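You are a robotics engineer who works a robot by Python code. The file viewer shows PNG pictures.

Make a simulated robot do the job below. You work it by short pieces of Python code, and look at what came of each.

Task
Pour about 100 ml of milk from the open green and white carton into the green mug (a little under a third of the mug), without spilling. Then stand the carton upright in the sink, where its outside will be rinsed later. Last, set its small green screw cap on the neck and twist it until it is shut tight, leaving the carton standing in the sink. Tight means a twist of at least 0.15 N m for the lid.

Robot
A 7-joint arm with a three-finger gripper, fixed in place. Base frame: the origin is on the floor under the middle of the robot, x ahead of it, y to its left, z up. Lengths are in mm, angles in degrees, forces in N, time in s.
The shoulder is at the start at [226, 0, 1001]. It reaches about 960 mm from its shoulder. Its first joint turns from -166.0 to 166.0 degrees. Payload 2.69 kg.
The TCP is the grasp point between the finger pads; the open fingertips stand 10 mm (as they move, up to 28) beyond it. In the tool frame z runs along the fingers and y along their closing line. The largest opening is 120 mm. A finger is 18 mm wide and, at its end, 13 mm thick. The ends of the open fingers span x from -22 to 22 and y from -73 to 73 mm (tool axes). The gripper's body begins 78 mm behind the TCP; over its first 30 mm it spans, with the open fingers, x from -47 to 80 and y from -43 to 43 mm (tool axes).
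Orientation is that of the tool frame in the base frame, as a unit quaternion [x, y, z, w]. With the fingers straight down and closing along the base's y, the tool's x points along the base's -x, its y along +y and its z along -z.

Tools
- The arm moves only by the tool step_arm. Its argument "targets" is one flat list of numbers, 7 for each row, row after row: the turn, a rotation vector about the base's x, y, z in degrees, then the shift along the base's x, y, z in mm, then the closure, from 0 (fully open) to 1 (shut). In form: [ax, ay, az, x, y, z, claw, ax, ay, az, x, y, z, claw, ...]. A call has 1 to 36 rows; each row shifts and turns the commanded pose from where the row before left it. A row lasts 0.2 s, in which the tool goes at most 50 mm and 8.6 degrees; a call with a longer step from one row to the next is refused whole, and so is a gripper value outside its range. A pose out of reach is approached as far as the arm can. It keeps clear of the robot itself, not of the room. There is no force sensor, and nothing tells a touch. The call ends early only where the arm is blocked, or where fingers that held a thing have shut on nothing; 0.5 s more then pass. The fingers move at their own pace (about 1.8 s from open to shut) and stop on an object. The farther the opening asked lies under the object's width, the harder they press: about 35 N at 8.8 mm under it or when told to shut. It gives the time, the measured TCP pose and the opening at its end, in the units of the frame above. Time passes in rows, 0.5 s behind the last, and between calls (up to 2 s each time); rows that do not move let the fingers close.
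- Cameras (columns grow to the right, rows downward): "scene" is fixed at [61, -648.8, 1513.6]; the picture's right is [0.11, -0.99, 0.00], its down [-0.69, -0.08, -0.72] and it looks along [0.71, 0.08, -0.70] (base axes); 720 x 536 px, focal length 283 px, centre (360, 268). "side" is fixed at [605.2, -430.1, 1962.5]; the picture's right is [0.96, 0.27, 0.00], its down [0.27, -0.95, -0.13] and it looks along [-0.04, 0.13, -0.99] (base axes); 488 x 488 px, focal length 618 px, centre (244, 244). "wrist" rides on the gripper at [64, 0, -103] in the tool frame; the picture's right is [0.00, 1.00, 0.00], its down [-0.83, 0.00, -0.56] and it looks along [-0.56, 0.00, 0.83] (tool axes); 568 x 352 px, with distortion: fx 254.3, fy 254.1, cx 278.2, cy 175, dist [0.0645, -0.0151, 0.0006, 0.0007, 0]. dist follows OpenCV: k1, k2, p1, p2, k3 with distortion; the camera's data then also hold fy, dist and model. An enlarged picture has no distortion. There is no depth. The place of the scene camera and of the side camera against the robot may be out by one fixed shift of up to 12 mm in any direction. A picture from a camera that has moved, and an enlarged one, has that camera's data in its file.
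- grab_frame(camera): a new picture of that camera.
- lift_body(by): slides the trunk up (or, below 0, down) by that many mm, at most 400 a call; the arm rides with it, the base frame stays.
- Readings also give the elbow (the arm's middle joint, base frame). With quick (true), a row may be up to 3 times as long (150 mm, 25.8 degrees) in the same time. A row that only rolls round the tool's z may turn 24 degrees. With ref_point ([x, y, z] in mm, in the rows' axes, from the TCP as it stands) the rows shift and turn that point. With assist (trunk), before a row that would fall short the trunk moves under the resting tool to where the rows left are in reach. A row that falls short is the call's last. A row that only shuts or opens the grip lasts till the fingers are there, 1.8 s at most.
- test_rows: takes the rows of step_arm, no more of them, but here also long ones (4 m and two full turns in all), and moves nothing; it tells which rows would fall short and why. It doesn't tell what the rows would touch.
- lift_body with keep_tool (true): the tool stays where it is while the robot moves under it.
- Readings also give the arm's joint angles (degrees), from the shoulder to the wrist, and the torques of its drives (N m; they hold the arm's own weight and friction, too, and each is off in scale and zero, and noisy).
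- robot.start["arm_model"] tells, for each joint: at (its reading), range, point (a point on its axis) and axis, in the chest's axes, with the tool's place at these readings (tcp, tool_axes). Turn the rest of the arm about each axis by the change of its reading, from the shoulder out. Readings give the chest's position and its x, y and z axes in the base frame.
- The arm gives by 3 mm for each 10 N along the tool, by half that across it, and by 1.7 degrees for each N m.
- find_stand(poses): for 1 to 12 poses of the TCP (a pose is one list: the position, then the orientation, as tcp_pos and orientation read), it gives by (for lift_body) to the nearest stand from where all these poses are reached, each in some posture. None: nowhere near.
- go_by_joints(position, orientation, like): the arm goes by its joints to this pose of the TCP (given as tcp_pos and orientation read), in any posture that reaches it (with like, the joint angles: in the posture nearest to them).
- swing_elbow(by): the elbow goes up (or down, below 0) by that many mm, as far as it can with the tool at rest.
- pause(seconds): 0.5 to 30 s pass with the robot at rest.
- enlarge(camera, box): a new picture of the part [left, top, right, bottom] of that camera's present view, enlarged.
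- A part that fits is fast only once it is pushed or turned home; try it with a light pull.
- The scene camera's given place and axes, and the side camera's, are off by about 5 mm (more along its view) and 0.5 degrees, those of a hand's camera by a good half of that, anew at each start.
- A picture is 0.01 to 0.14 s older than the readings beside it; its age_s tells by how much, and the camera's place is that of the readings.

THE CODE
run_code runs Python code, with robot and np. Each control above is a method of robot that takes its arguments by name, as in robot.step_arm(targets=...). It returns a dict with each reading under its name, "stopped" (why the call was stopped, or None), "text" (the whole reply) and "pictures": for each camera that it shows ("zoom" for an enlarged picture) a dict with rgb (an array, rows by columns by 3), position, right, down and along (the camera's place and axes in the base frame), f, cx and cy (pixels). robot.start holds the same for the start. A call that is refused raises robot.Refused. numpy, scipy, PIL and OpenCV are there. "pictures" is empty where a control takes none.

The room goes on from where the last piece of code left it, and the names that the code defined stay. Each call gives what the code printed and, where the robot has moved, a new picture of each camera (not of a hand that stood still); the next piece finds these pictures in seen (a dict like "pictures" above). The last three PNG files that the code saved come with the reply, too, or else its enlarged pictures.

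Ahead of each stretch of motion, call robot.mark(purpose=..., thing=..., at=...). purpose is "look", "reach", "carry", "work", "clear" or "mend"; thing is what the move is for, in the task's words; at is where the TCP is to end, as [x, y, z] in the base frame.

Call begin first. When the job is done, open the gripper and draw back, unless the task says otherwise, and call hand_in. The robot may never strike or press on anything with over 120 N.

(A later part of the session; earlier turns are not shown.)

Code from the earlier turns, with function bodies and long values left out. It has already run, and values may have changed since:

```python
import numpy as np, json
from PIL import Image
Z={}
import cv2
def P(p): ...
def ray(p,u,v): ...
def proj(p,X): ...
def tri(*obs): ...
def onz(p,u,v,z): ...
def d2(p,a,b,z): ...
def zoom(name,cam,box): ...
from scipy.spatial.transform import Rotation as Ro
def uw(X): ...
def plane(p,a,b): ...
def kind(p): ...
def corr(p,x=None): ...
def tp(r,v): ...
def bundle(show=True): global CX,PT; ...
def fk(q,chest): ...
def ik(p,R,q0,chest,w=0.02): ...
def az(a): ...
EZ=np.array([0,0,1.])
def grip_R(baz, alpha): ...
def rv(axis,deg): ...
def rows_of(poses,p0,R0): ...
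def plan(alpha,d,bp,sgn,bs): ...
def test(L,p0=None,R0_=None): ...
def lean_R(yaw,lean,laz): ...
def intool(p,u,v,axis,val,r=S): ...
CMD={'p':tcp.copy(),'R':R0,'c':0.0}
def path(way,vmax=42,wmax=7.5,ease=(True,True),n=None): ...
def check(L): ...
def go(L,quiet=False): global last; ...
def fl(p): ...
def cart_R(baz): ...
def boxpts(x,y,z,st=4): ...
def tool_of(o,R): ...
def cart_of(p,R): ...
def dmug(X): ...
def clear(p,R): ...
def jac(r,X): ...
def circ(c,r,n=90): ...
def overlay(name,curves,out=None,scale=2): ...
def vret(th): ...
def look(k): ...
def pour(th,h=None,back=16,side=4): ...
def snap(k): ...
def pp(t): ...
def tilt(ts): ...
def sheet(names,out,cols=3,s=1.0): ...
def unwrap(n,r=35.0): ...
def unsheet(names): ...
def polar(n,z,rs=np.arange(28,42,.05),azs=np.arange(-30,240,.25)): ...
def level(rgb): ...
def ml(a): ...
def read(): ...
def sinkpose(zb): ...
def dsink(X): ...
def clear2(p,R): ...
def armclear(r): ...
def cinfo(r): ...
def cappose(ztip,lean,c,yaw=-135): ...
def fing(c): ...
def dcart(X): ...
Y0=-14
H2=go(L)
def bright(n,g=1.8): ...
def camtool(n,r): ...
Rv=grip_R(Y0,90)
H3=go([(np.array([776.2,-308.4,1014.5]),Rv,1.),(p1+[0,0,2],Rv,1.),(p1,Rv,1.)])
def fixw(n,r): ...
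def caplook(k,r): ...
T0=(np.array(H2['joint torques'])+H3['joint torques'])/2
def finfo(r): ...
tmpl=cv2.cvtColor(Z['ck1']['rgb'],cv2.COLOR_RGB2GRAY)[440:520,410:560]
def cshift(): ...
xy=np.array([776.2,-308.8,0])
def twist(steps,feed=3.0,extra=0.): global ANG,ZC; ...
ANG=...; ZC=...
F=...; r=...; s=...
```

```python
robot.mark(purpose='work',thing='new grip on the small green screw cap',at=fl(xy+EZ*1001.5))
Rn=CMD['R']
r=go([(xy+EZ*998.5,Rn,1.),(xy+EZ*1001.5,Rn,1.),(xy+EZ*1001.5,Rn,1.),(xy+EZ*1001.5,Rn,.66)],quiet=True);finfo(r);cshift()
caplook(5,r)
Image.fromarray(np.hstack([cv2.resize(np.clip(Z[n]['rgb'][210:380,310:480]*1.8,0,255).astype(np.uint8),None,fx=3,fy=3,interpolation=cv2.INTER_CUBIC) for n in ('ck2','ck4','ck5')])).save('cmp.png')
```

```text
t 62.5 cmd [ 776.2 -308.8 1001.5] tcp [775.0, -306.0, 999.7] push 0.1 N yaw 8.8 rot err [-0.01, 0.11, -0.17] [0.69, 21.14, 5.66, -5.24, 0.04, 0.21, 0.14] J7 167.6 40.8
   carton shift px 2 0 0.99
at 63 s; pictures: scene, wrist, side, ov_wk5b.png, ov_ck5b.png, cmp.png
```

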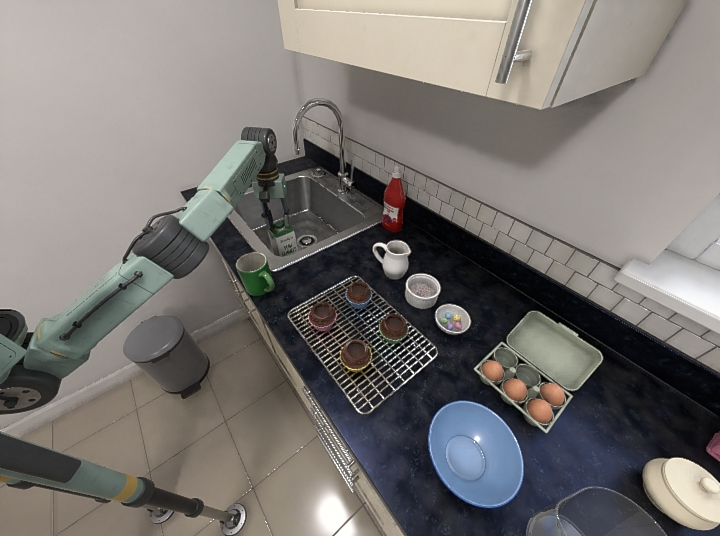

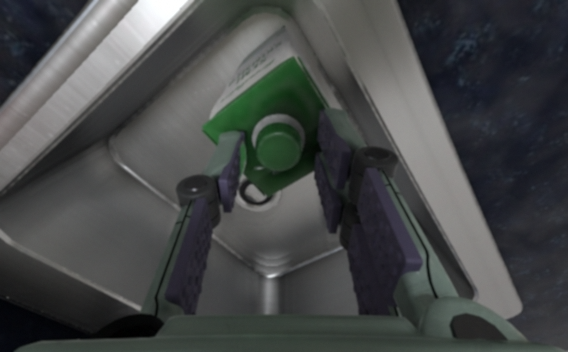

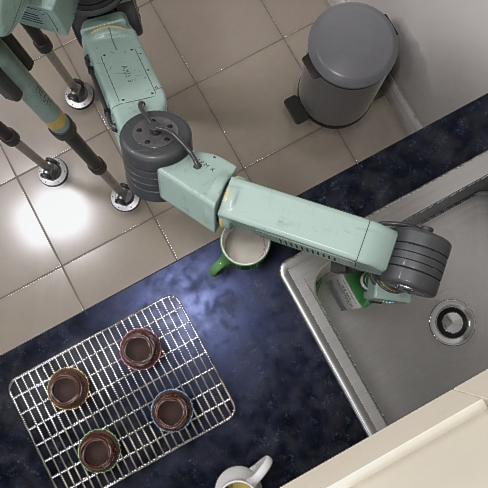

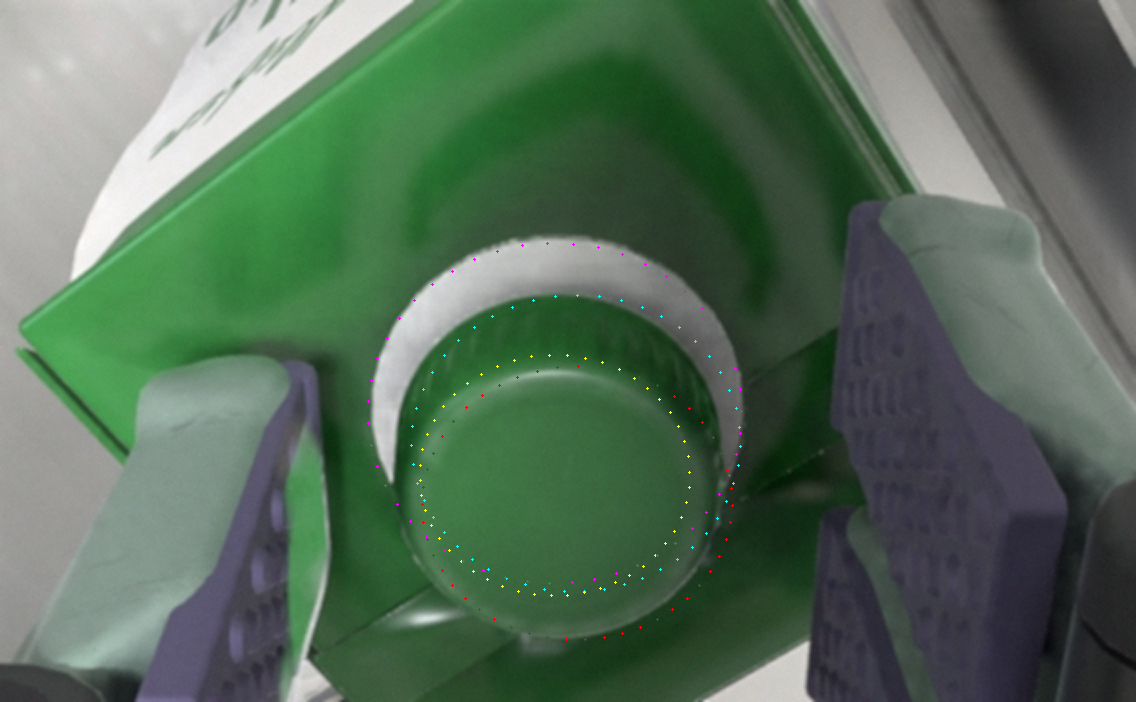

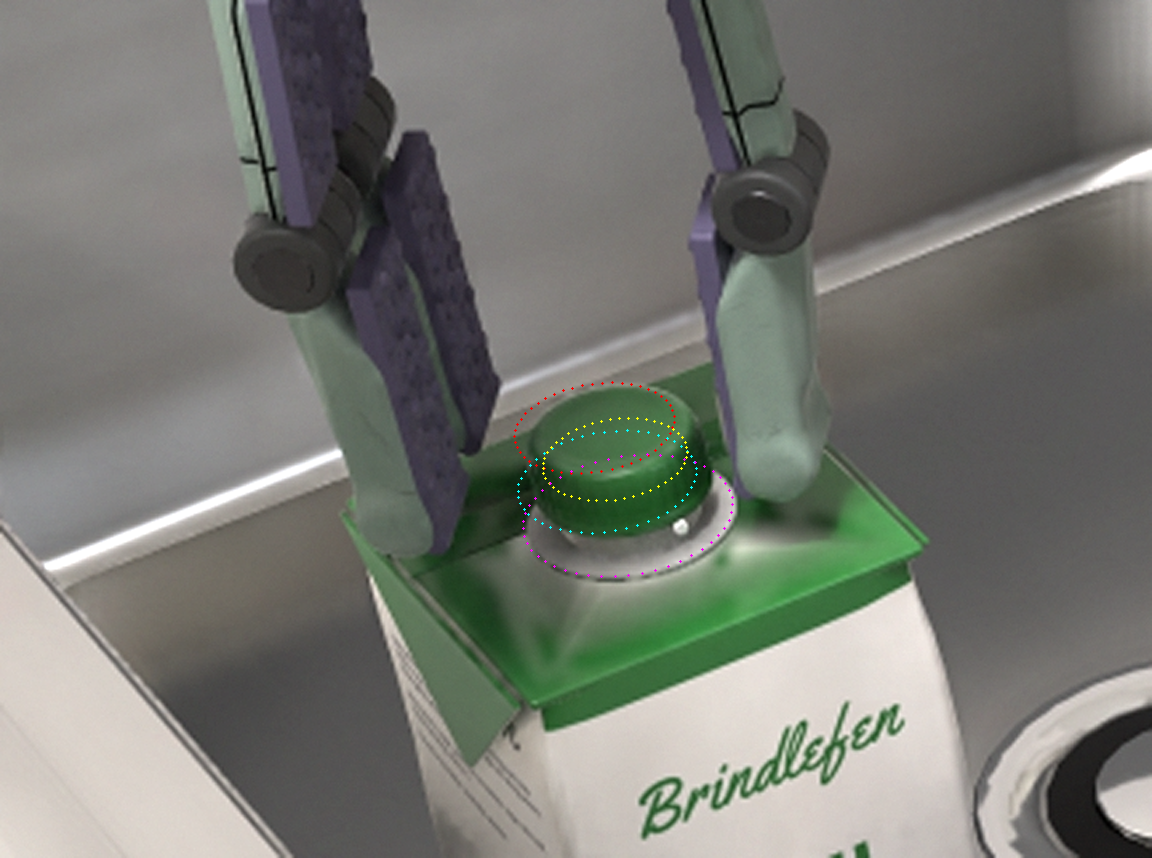

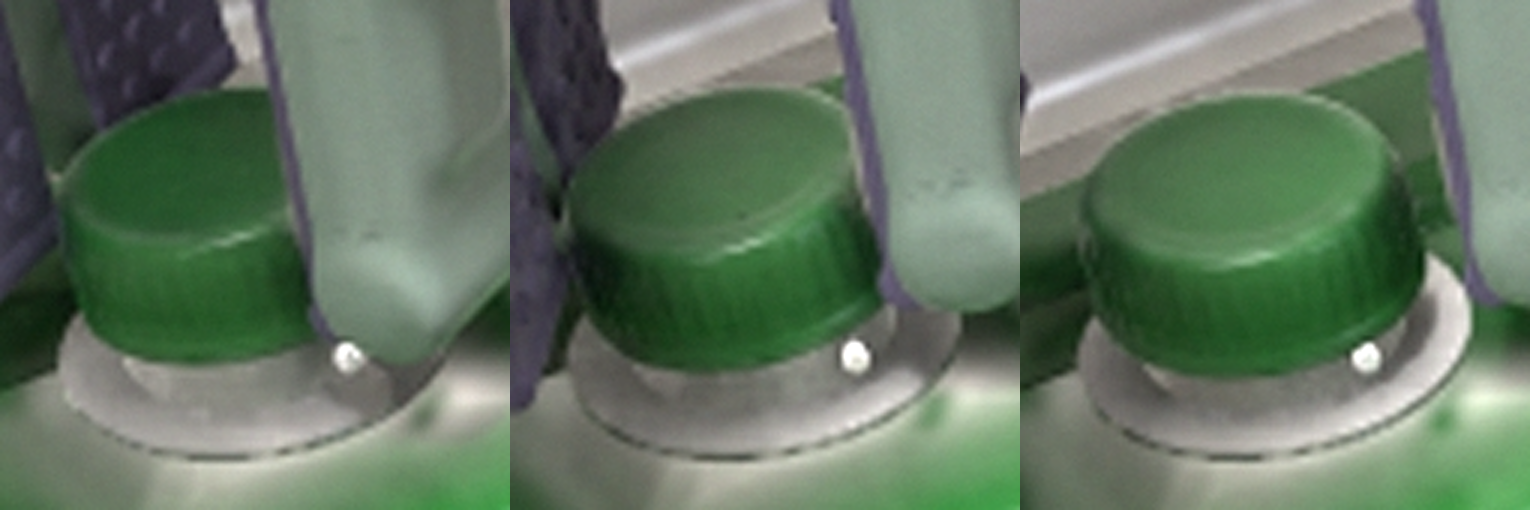

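```python
xy=np.array([776.4,-309.6,0]);steps=[8,16]+[23.7]*12+[18,8.6]
L=[];a=ANG
for s_ in steps:
    a-=s_;L.append((CMD['p'].copy(),grip_R(Y0-a,90),.66))
L[0]=(xy+EZ*999.2,L[0][1],.66);L=[(L[0][0],R,c) for p,R,c in L]
t=check(L);print(a,t);assert 'every row' in t
r=go(L);ANG=a;finfo(r);caplook(6,r)
```

```text
2.0000000000000693 every row is in reach
t: 66.2
tcp_pos: [777.1, -307.8, 998.4]
orientation: [0.139, 0.99, 0.0, -0.001]
opening: 40.8
joint angles: [57.7, 107.4, -79.2, 54.1, -81.6, 108.7, -164.5]
joint torques: [0.24, 21.44, 6.39, -1.9, 0.18, 0.26, 0.18]
elbow: [437.7, -267.6, 1116.5]
joints allow a turn about the tool's z of: [340.0, 0.0]
trunk travel left (down, up): [-578.0, 36.0]
chest position: [127.0, -0.3, 999.9]
chest axes: [[1.0, 0.0, 0.0], [0.0, 1.0, 0.0], [0.0, 0.0, 1.0]]
err [ 0.7  1.8 -0.8] [0.02, 0.11, 0.02]
t 66.2 cmd [ 776.4 -309.6  999.2] tcp [777.1, -307.8, 998.4] push 0.7 N yaw -16.0 rot err [0.02, 0.11, 0.02] [0.24, 21.44, 6.39, -1.9, 0.18, 0.26, 0.18] J7 -164.5 40.8
at 66 s; pictures: scene, wrist, side, ck6.png, ov_wk6b.png, ov_ck6b.png
```

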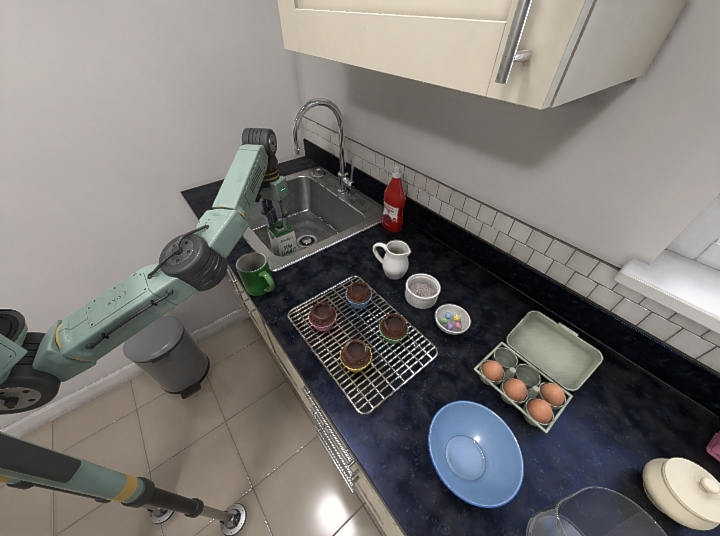

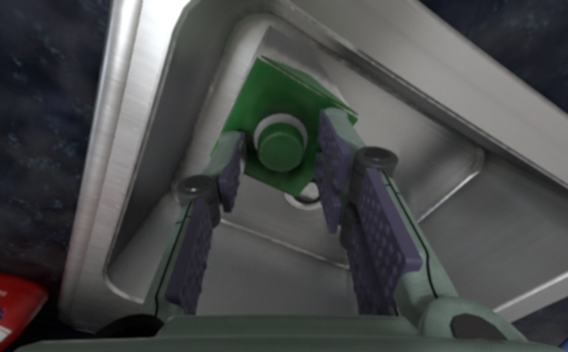

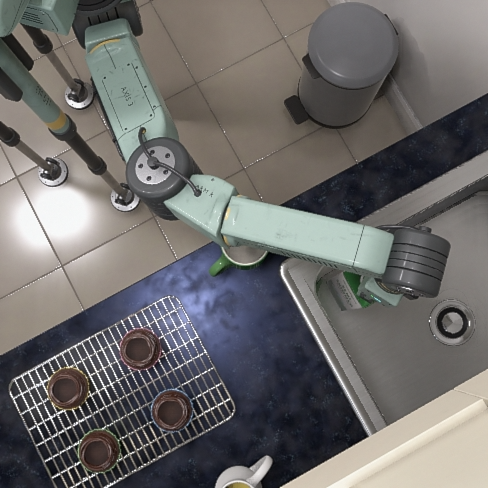

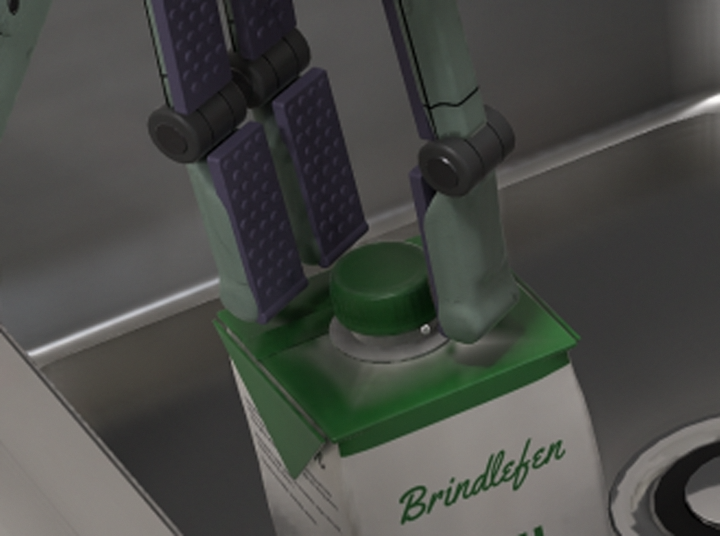

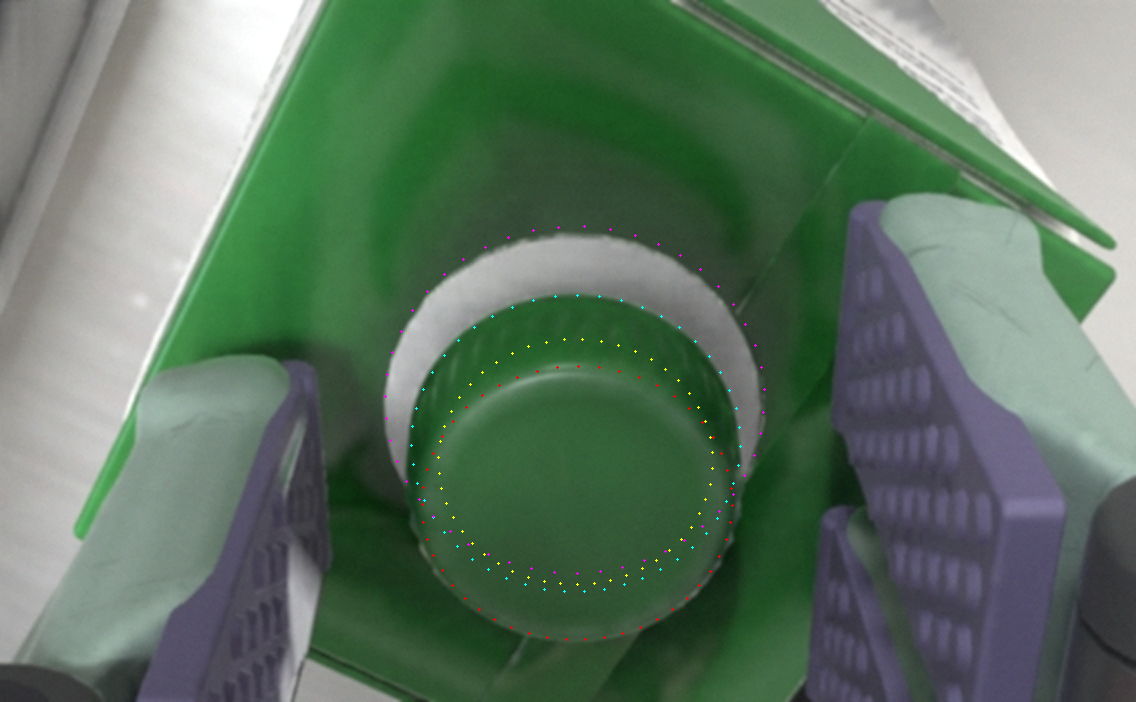

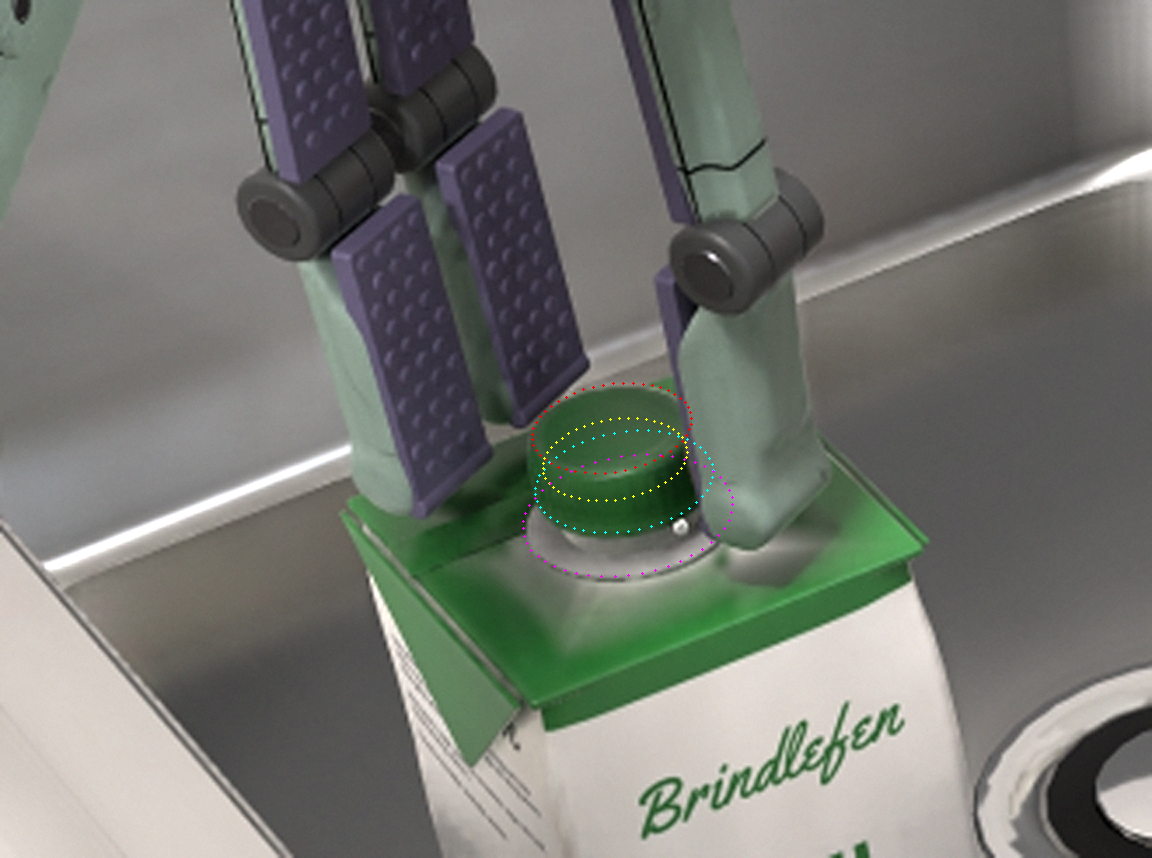

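```python
robot.mark(purpose='work',thing='twist the small green screw cap tight',at=fl(xy+EZ*993))
ZC=997.7;Rn=CMD['R']
r=go([(xy+EZ*ZC,Rn,.70),(xy+EZ*ZC,Rn,1.),(xy+EZ*ZC,Rn,1.)],quiet=True);finfo(r);cshift();Z['ck7']=Z['ckt']
r,F,s=twist([4,10,16,20,20,20,20,10],extra=2.0);Z['ck8']=Z['ckt']
if abs(s)<8 and r['joint torques'][6]<.33:
    r,F,s=twist([12,20,20,20,12])
caplook(9,r)
def cmp(ns): Image.fromarray(np.hstack([cv2.resize(np.clip(Z[n]['rgb'][210:380,310:480]*1.8,0,255).astype(np.uint8),None,fx=2.3,fy=2.3,interpolation=cv2.INTER_CUBIC) for n in ns])).save('cmp.png')
cmp(['ck6','ck7','ck8','ck9'])
```

```text
t 67.3 cmd [ 776.4 -309.6  997.7] tcp [776.0, -309.1, 996.0] push -0.1 N yaw -16.0 rot err [0.02, 0.11, 0.02] [0.37, 22.06, 6.46, -1.31, 0.29, 0.14, 0.17] J7 -164.4 26.4
   carton shift px 2 0 0.97
turned 122.00000000000007
t 69.3 cmd [ 776.4 -309.6  994.7] tcp [775.7, -308.6, 993.9] push 2.0 N yaw -136.2 rot err [-0.02, -0.26, -0.21] [1.11, 20.73, 5.72, -2.97, 0.01, -0.02, 0.15] J7 -44.4 25.9
   carton shift px 2 0 0.99
turned 206.00000000000006
t 70.8 cmd [ 776.4 -309.6  994. ] tcp [775.9, -308.4, 994.8] push 2.3 N yaw -220.1 rot err [0.11, -0.04, -0.13] [1.97, 20.54, 5.36, -3.35, -0.42, 0.1, 0.2] J7 38.6 25.9
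   carton shift px 6 0 0.98
at 71 s; pictures: scene, wrist, side, ov_wk9b.png, ov_ck9b.png, cmp.png
```

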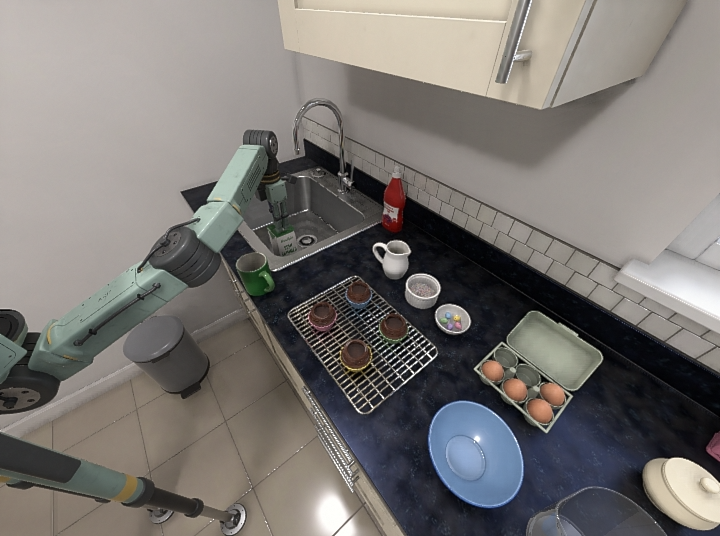

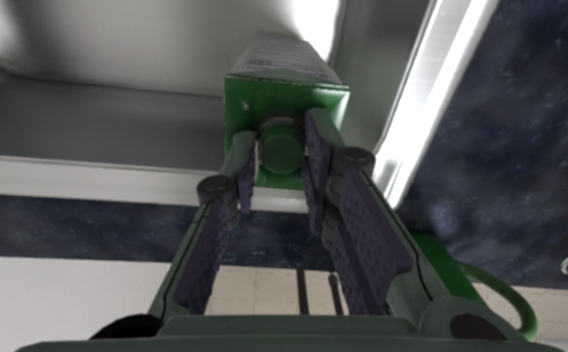

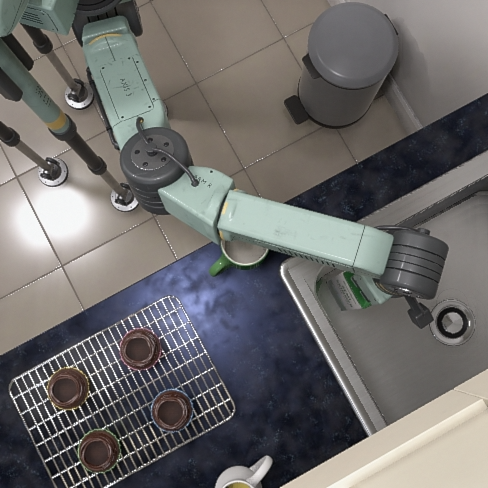

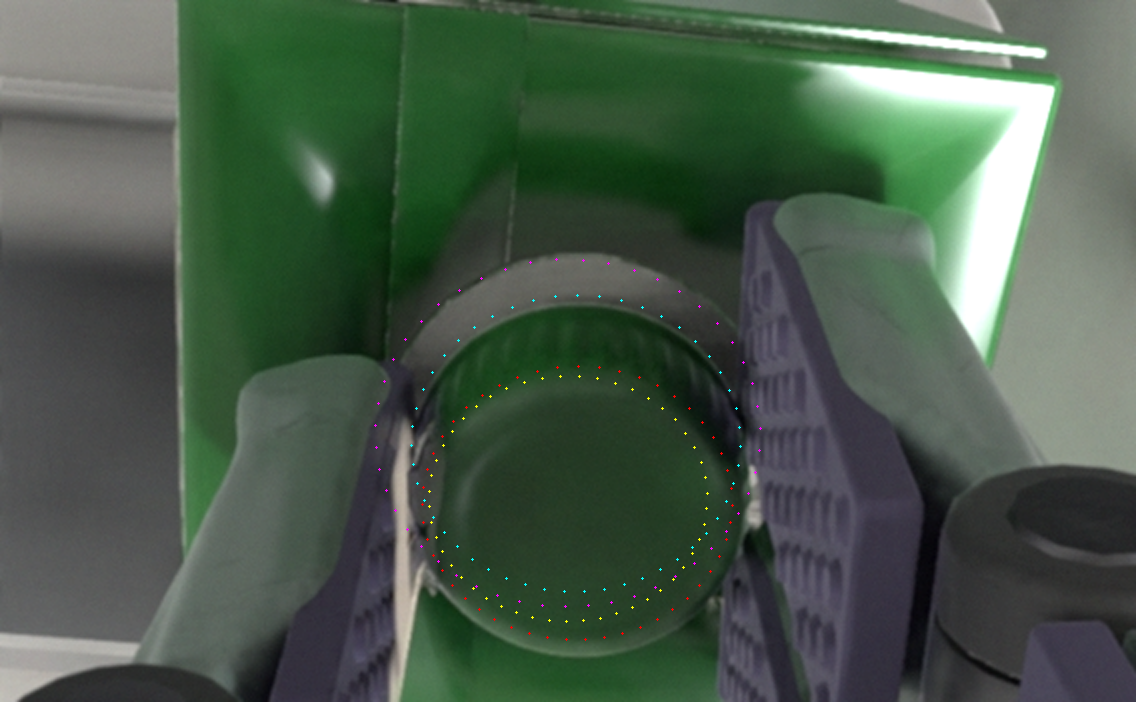

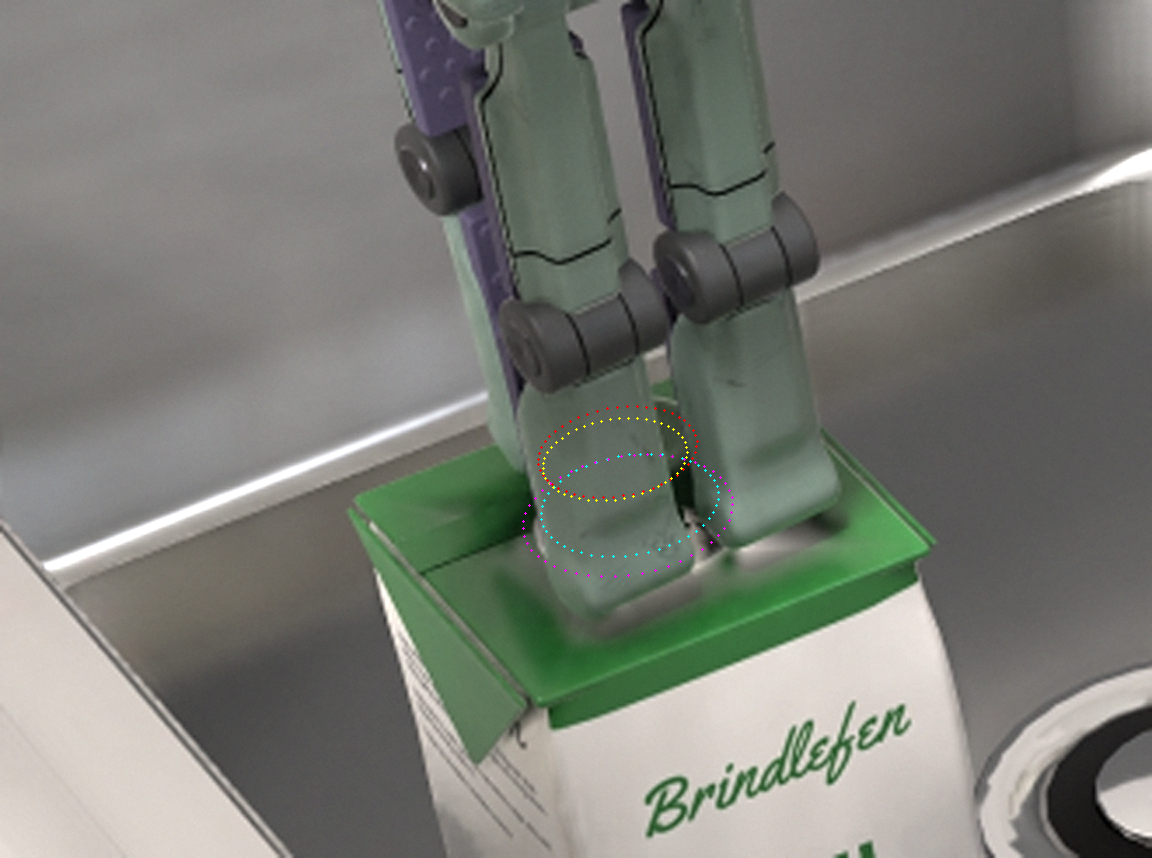

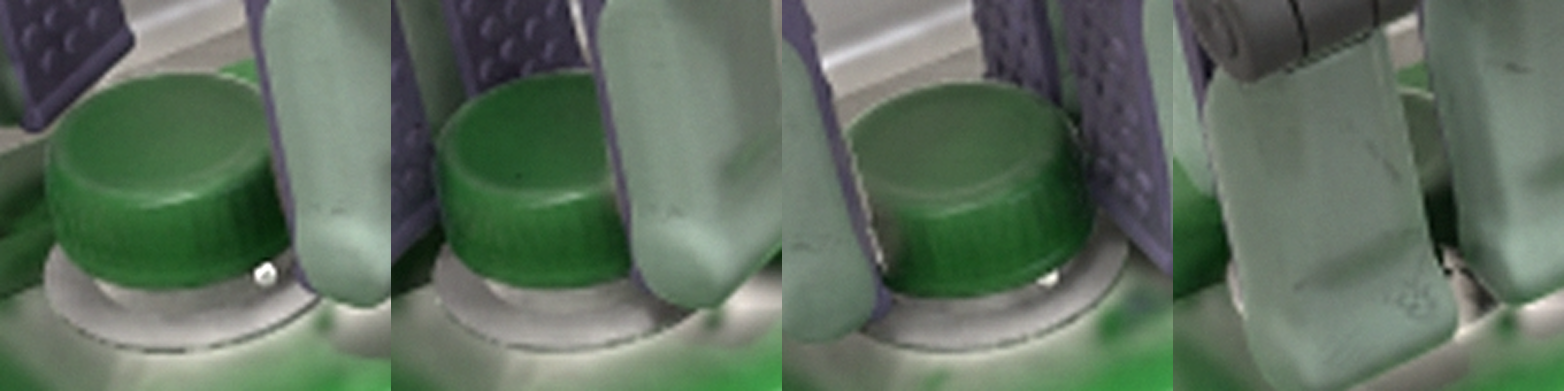

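```python
xy=np.array([776.3,-308.9,0])
r,F,s=twist([8,16,20,16,6],feed=3.6,extra=3.2)
for st in ([10,16,8],[10,14,8]):
    if s<-6 or r['joint torques'][6]>.40: break
    r,F,s=twist(st,feed=3.6)
print(r['text']);caplook(10,r);cmp(['ck6','ck8','ck10'])
```

```text
turned 272.00000000000006
t 72.3 cmd [ 776.3 -308.9  990.1] tcp [775.0, -308.1, 992.0] push 7.7 N yaw 74.0 rot err [-0.23, 0.11, -0.01] [0.3, 17.41, 3.61, -3.54, -0.01, 0.04, 0.32] J7 103.9 25.9
   carton shift px -24 16 0.41
t: 72.3
tcp_pos: [775.0, -308.1, 992.0]
orientation: [-0.602, 0.799, -0.001, -0.002]
opening: 25.9
joint angles: [58.7, 114.7, -94.1, 55.2, -67.5, 100.9, 103.9]
joint torques: [0.3, 17.41, 3.61, -3.54, -0.01, 0.04, 0.32]
elbow: [423.9, -265.0, 1148.8]
joints allow a turn about the tool's z of: [70.0, -270.0]
trunk travel left (down, up): [-578.0, 36.0]
chest position: [126.5, -0.1, 1000.0]
chest axes: [[1.0, 0.0, 0.0008], [0.0, 1.0, -0.0003], [-0.0008, 0.0003, 1.0]]
at 72 s; pictures: scene, wrist, side, ov_wk10b.png, ov_ck10b.png, cmp.png
```

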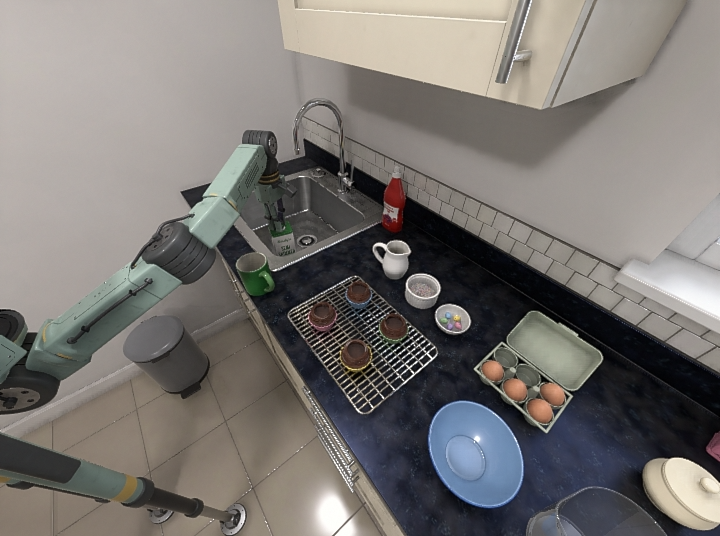

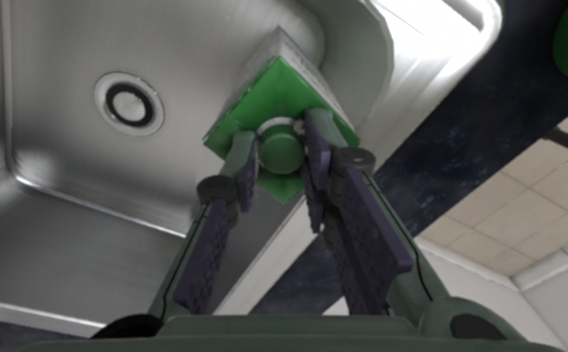

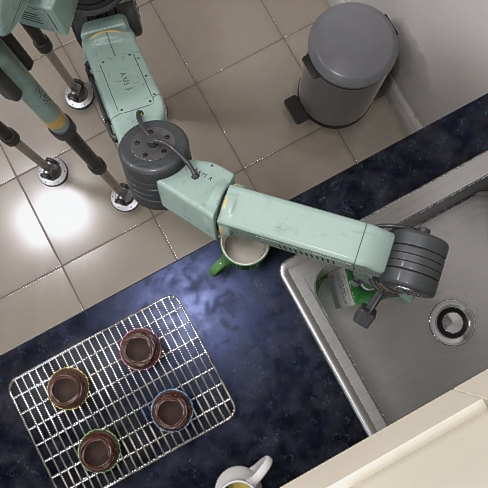

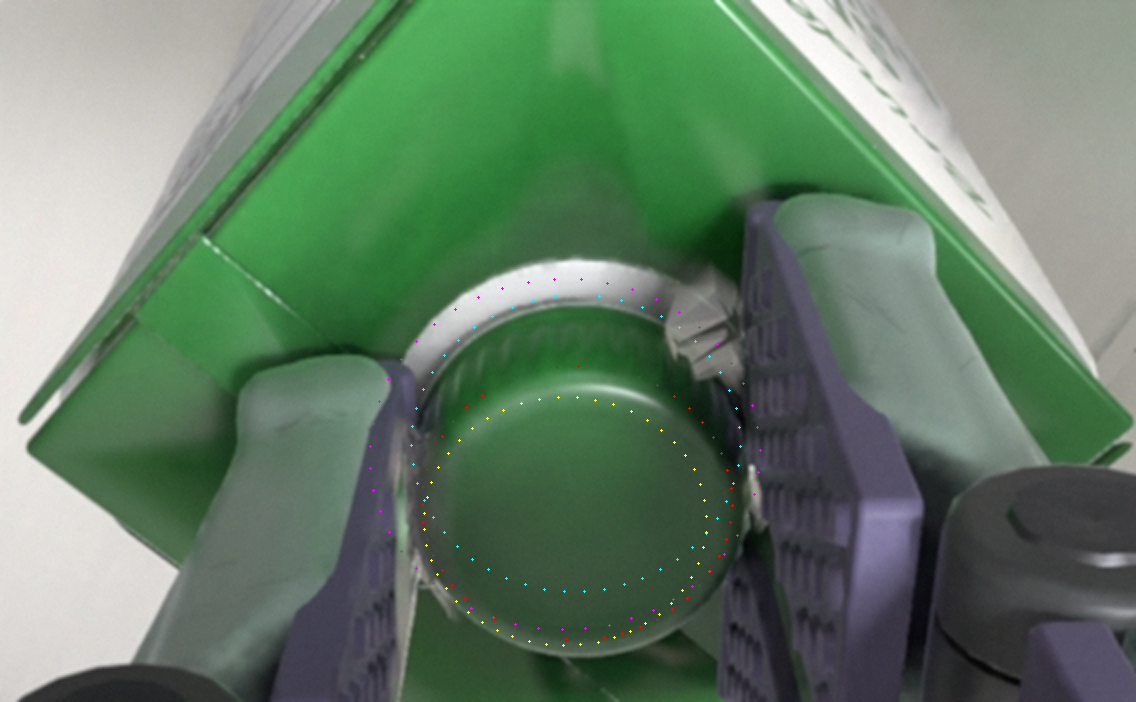

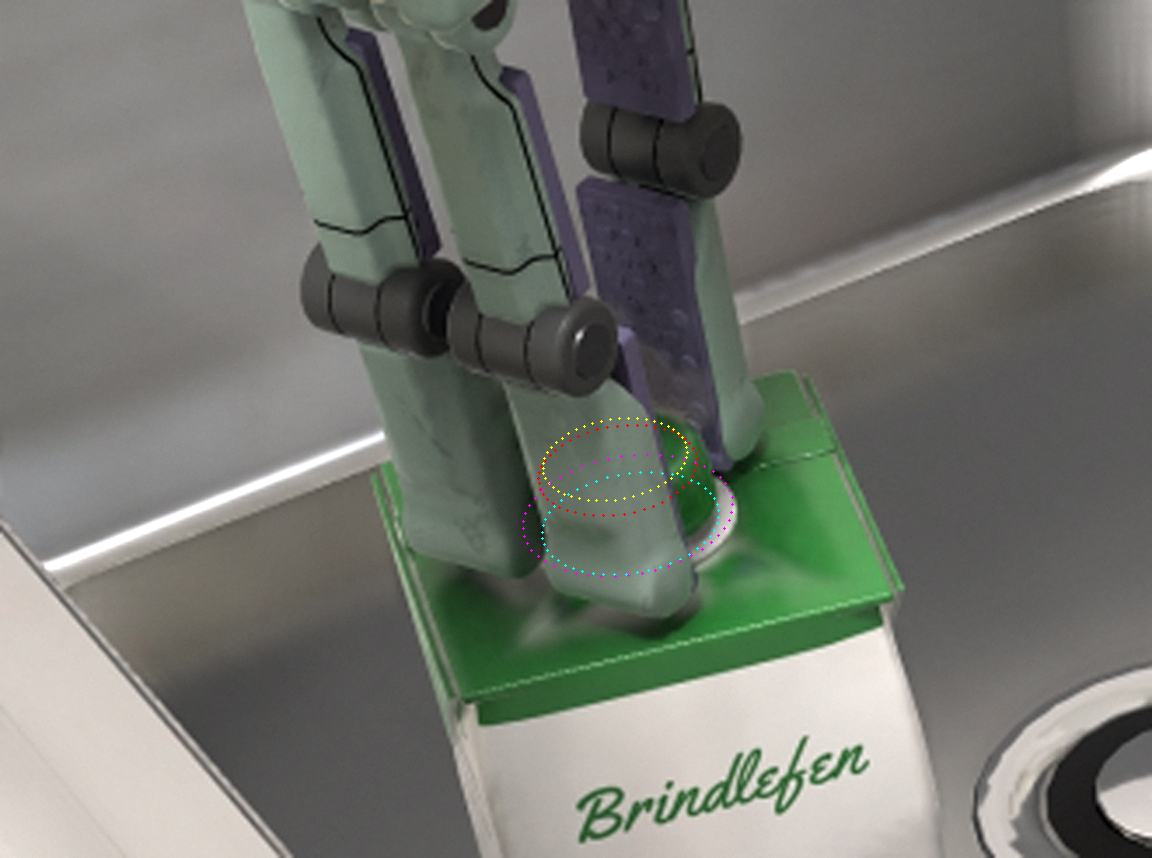

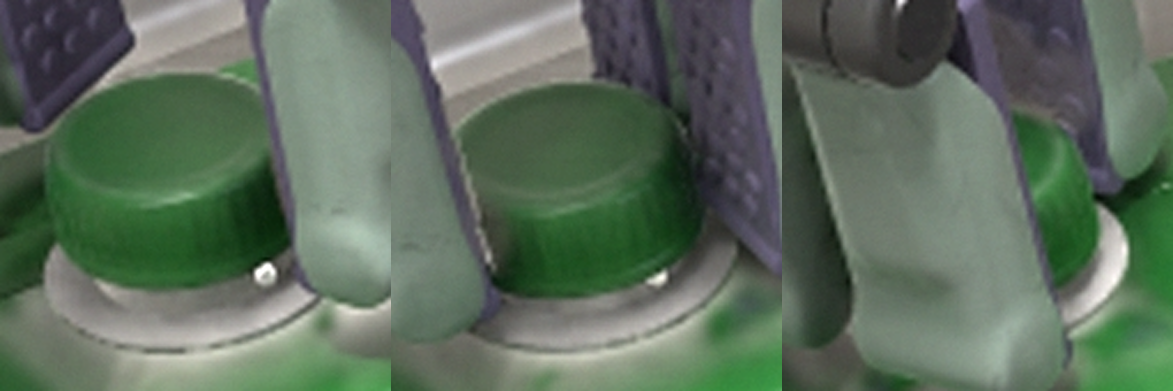

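```python
r,F,s=twist([0,0,1,2],feed=0,extra=7.0)
r,F,s=twist([3,4,4,3],feed=2.5)
print(r['text']);caplook(11,r);cmp(['ck6','ck10','ck11'])
```

```text
turned 275.00000000000006
t 73.4 cmd [ 776.3 -308.9  983.1] tcp [774.7, -308.1, 991.9] push 22.5 N yaw 71.2 rot err [-0.23, 0.12, 0.2] [0.99, 9.24, -0.15, -0.61, 0.22, 0.04, 0.33] J7 106.5 26.2
   carton shift px -24 16 0.39
turned 289.00000000000006
t 74.7 cmd [ 776.3 -308.9  983. ] tcp [774.7, -307.6, 994.4] push 19.3 N yaw 57.0 rot err [-0.16, 0.05, -0.03] [-0.64, 10.76, 0.77, -1.62, 0.36, -0.36, 0.47] J7 120.5 26.0
   carton shift px -301 -69 0.35
t: 74.7
tcp_pos: [774.7, -307.6, 994.4]
orientation: [-0.477, 0.879, -0.001, -0.001]
opening: 26.0
joint angles: [58.7, 115.3, -95.5, 55.4, -66.1, 100.1, 120.5]
joint torques: [-0.64, 10.76, 0.77, -1.62, 0.36, -0.36, 0.47]
elbow: [427.9, -260.5, 1152.1]
joints allow a turn about the tool's z of: [50.0, -290.0]
trunk travel left (down, up): [-578.0, 36.0]
chest position: [124.2, 1.1, 1000.4]
chest axes: [[1.0, 0.0, 0.0019], [0.0, 1.0, -0.0006], [-0.0019, 0.0006, 1.0]]
at 75 s; pictures: scene, wrist, side, ov_wk11b.png, ov_ck11b.png, cmp.png
```

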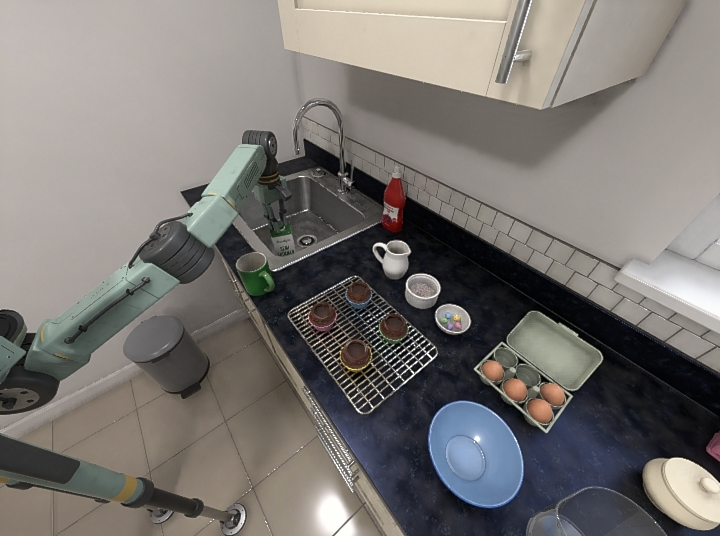

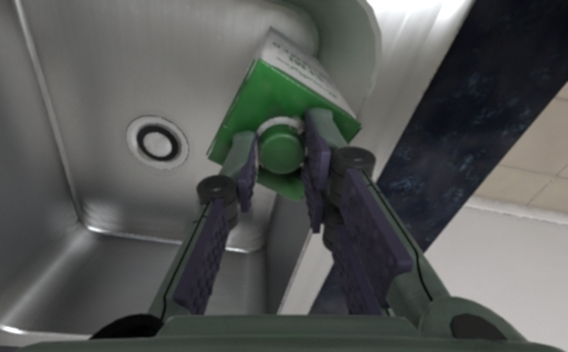

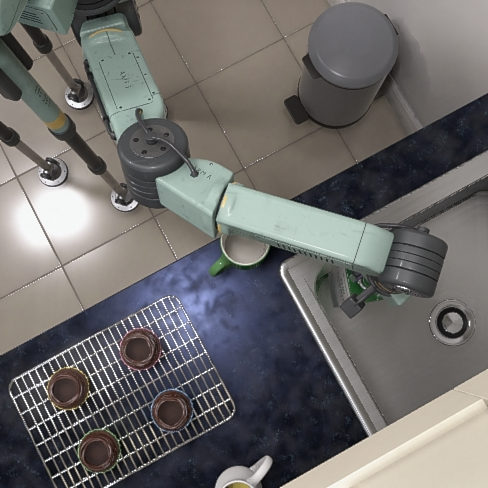

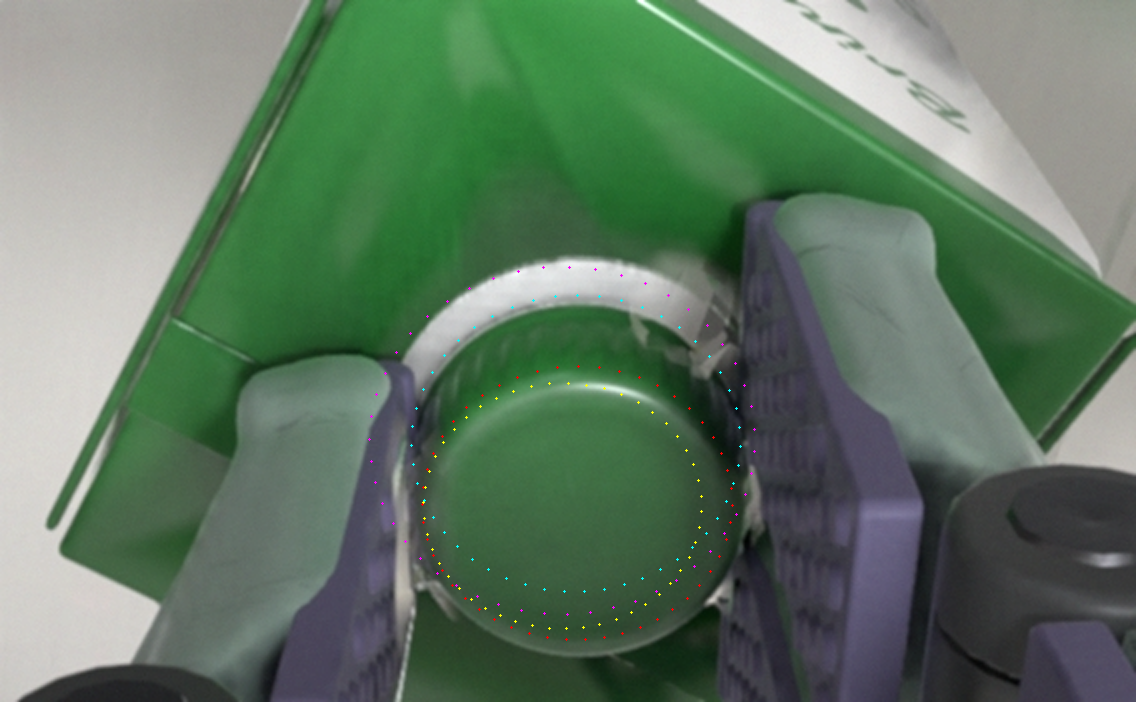

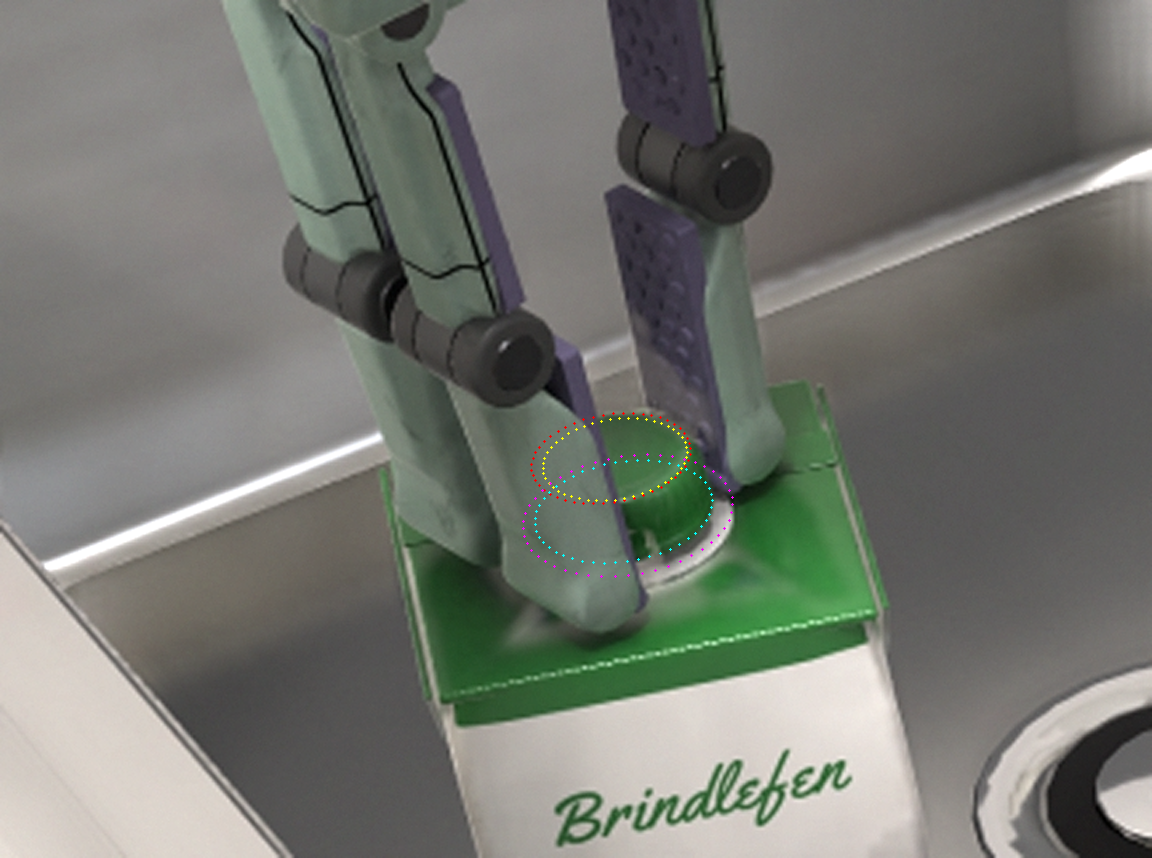

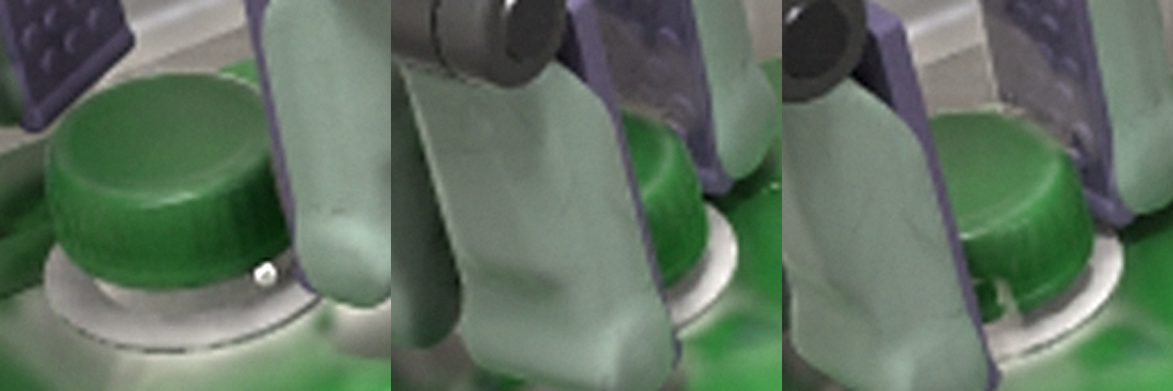

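```python
Rn=CMD['R'];xy=np.array([775.8,-308.9,0])
end=np.array([735,-278,1095.])
L0=[(xy+EZ*987,Rn,1.),(xy+EZ*991,Rn,1.),(xy+EZ*993.8,Rn,1.),(xy+EZ*993.8,Rn,1.),(xy+EZ*993.8,Rn,.58)]
save=dict(CMD);CMD.update(p=L0[-1][0],c=.58)
Re=rv(az(-125),10)*Rn
L=L0+path([(xy+EZ*1030,Rn,.4),(end,Re,0.)],vmax=22);CMD.update(save)
t=check(L);print(t);assert 'every row' in t
robot.mark(purpose='clear',thing='capped carton in the sink',at=fl(end))
r=go(L);print(armclear(r))
read()
zoom('f1','scene',[250,203,305,244]);zoom('f2','scene',[190,170,370,305]);zoom('f3','wrist',[180,20,380,145]);
```

```text
every row is in reach
t: 78.1
tcp_pos: [734.6, -277.5, 1094.4]
orientation: [-0.475, 0.876, -0.08, 0.037]
opening: 119.9
joint angles: [69.1, 119.8, -77.1, 70.5, -72.0, 103.1, 130.4]
joint torques: [1.36, 17.77, 7.03, -4.2, -0.12, 0.09, 0.18]
elbow: [365.9, -274.8, 1188.1]
joints allow a turn about the tool's z of: [40.0, -300.0]
trunk travel left (down, up): [-578.0, 36.0]
chest position: [126.7, 0.1, 1000.3]
chest axes: [[1.0, 0.0, -0.0002], [0.0, 1.0, 0.0001], [0.0002, -0.0001, 1.0]]
err [-0.4  0.5 -0.6] [-0.3, 0.08, -0.09]
(295, 229)
sl27 91.2
at 78 s; pictures: scene, wrist, side, f1.png, f2.png, f3.png
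```

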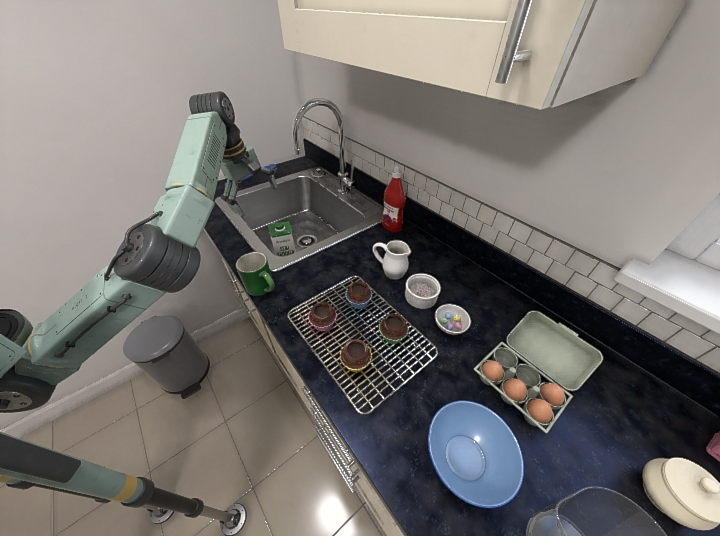

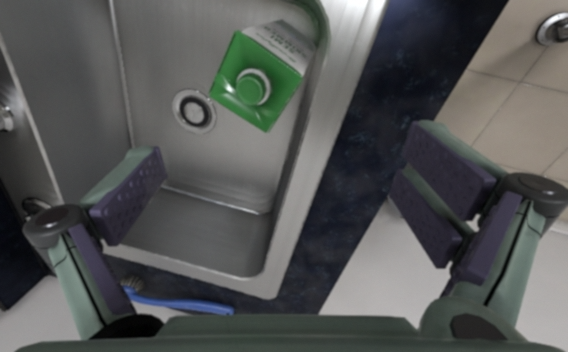

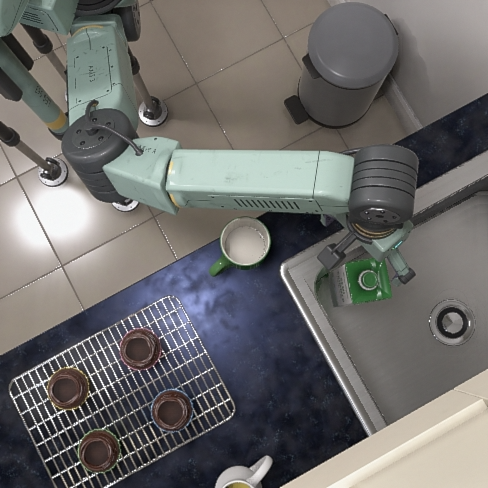

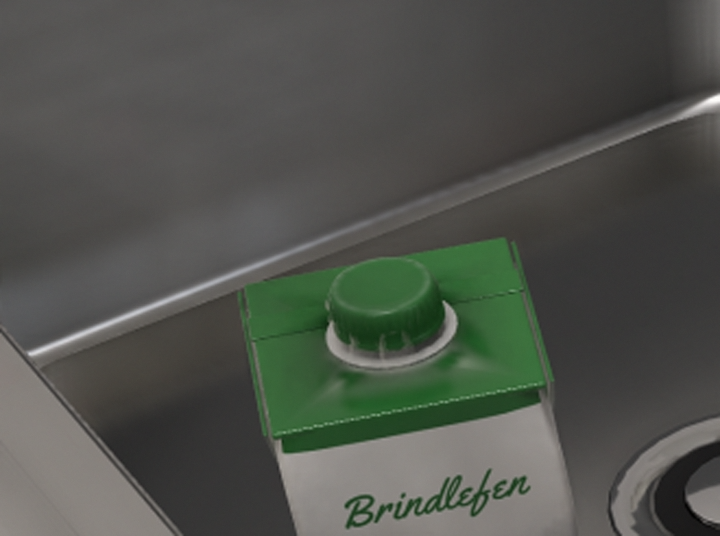

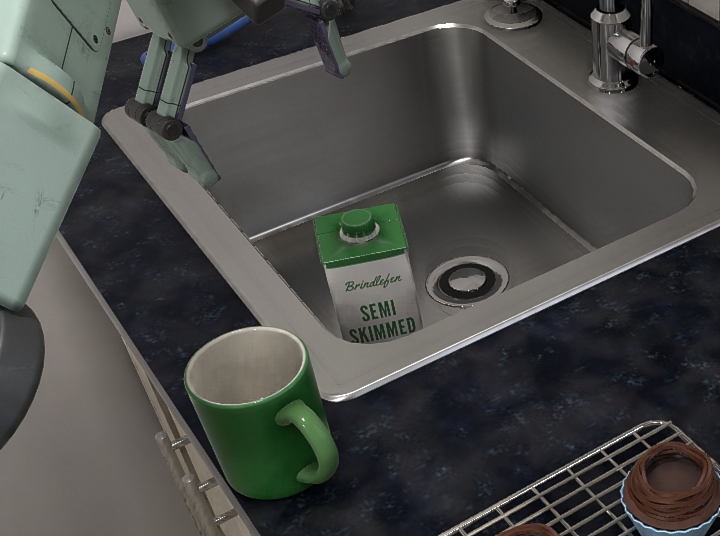

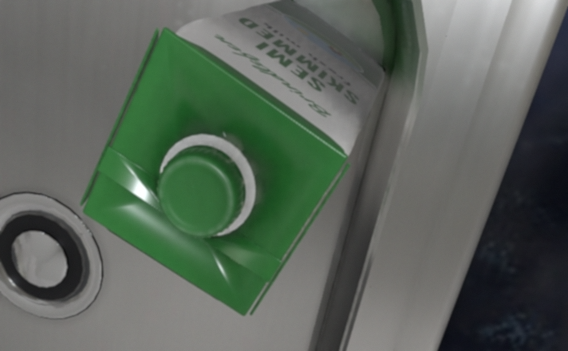

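```python
zoom('m4','scene',[236,250,276,280]);zoom('f4','side',[200,190,340,330])
a=[cv2.resize(Z[n]['rgb'][310:390,250:430],None,fx=4,fy=4,interpolation=cv2.INTER_CUBIC) for n in ('m1','m3','m4')]
Image.fromarray(np.vstack(a)).save('cmp.png')
Image.fromarray(np.vstack([polar('s1',-1.5),polar('sl27',-1.5),polar('sl26',-60.5),polar('sl27',-60.5)])).save('polar.png')
```

```text
at 78 s; pictures: f4.png, cmp.png, polar.png
```

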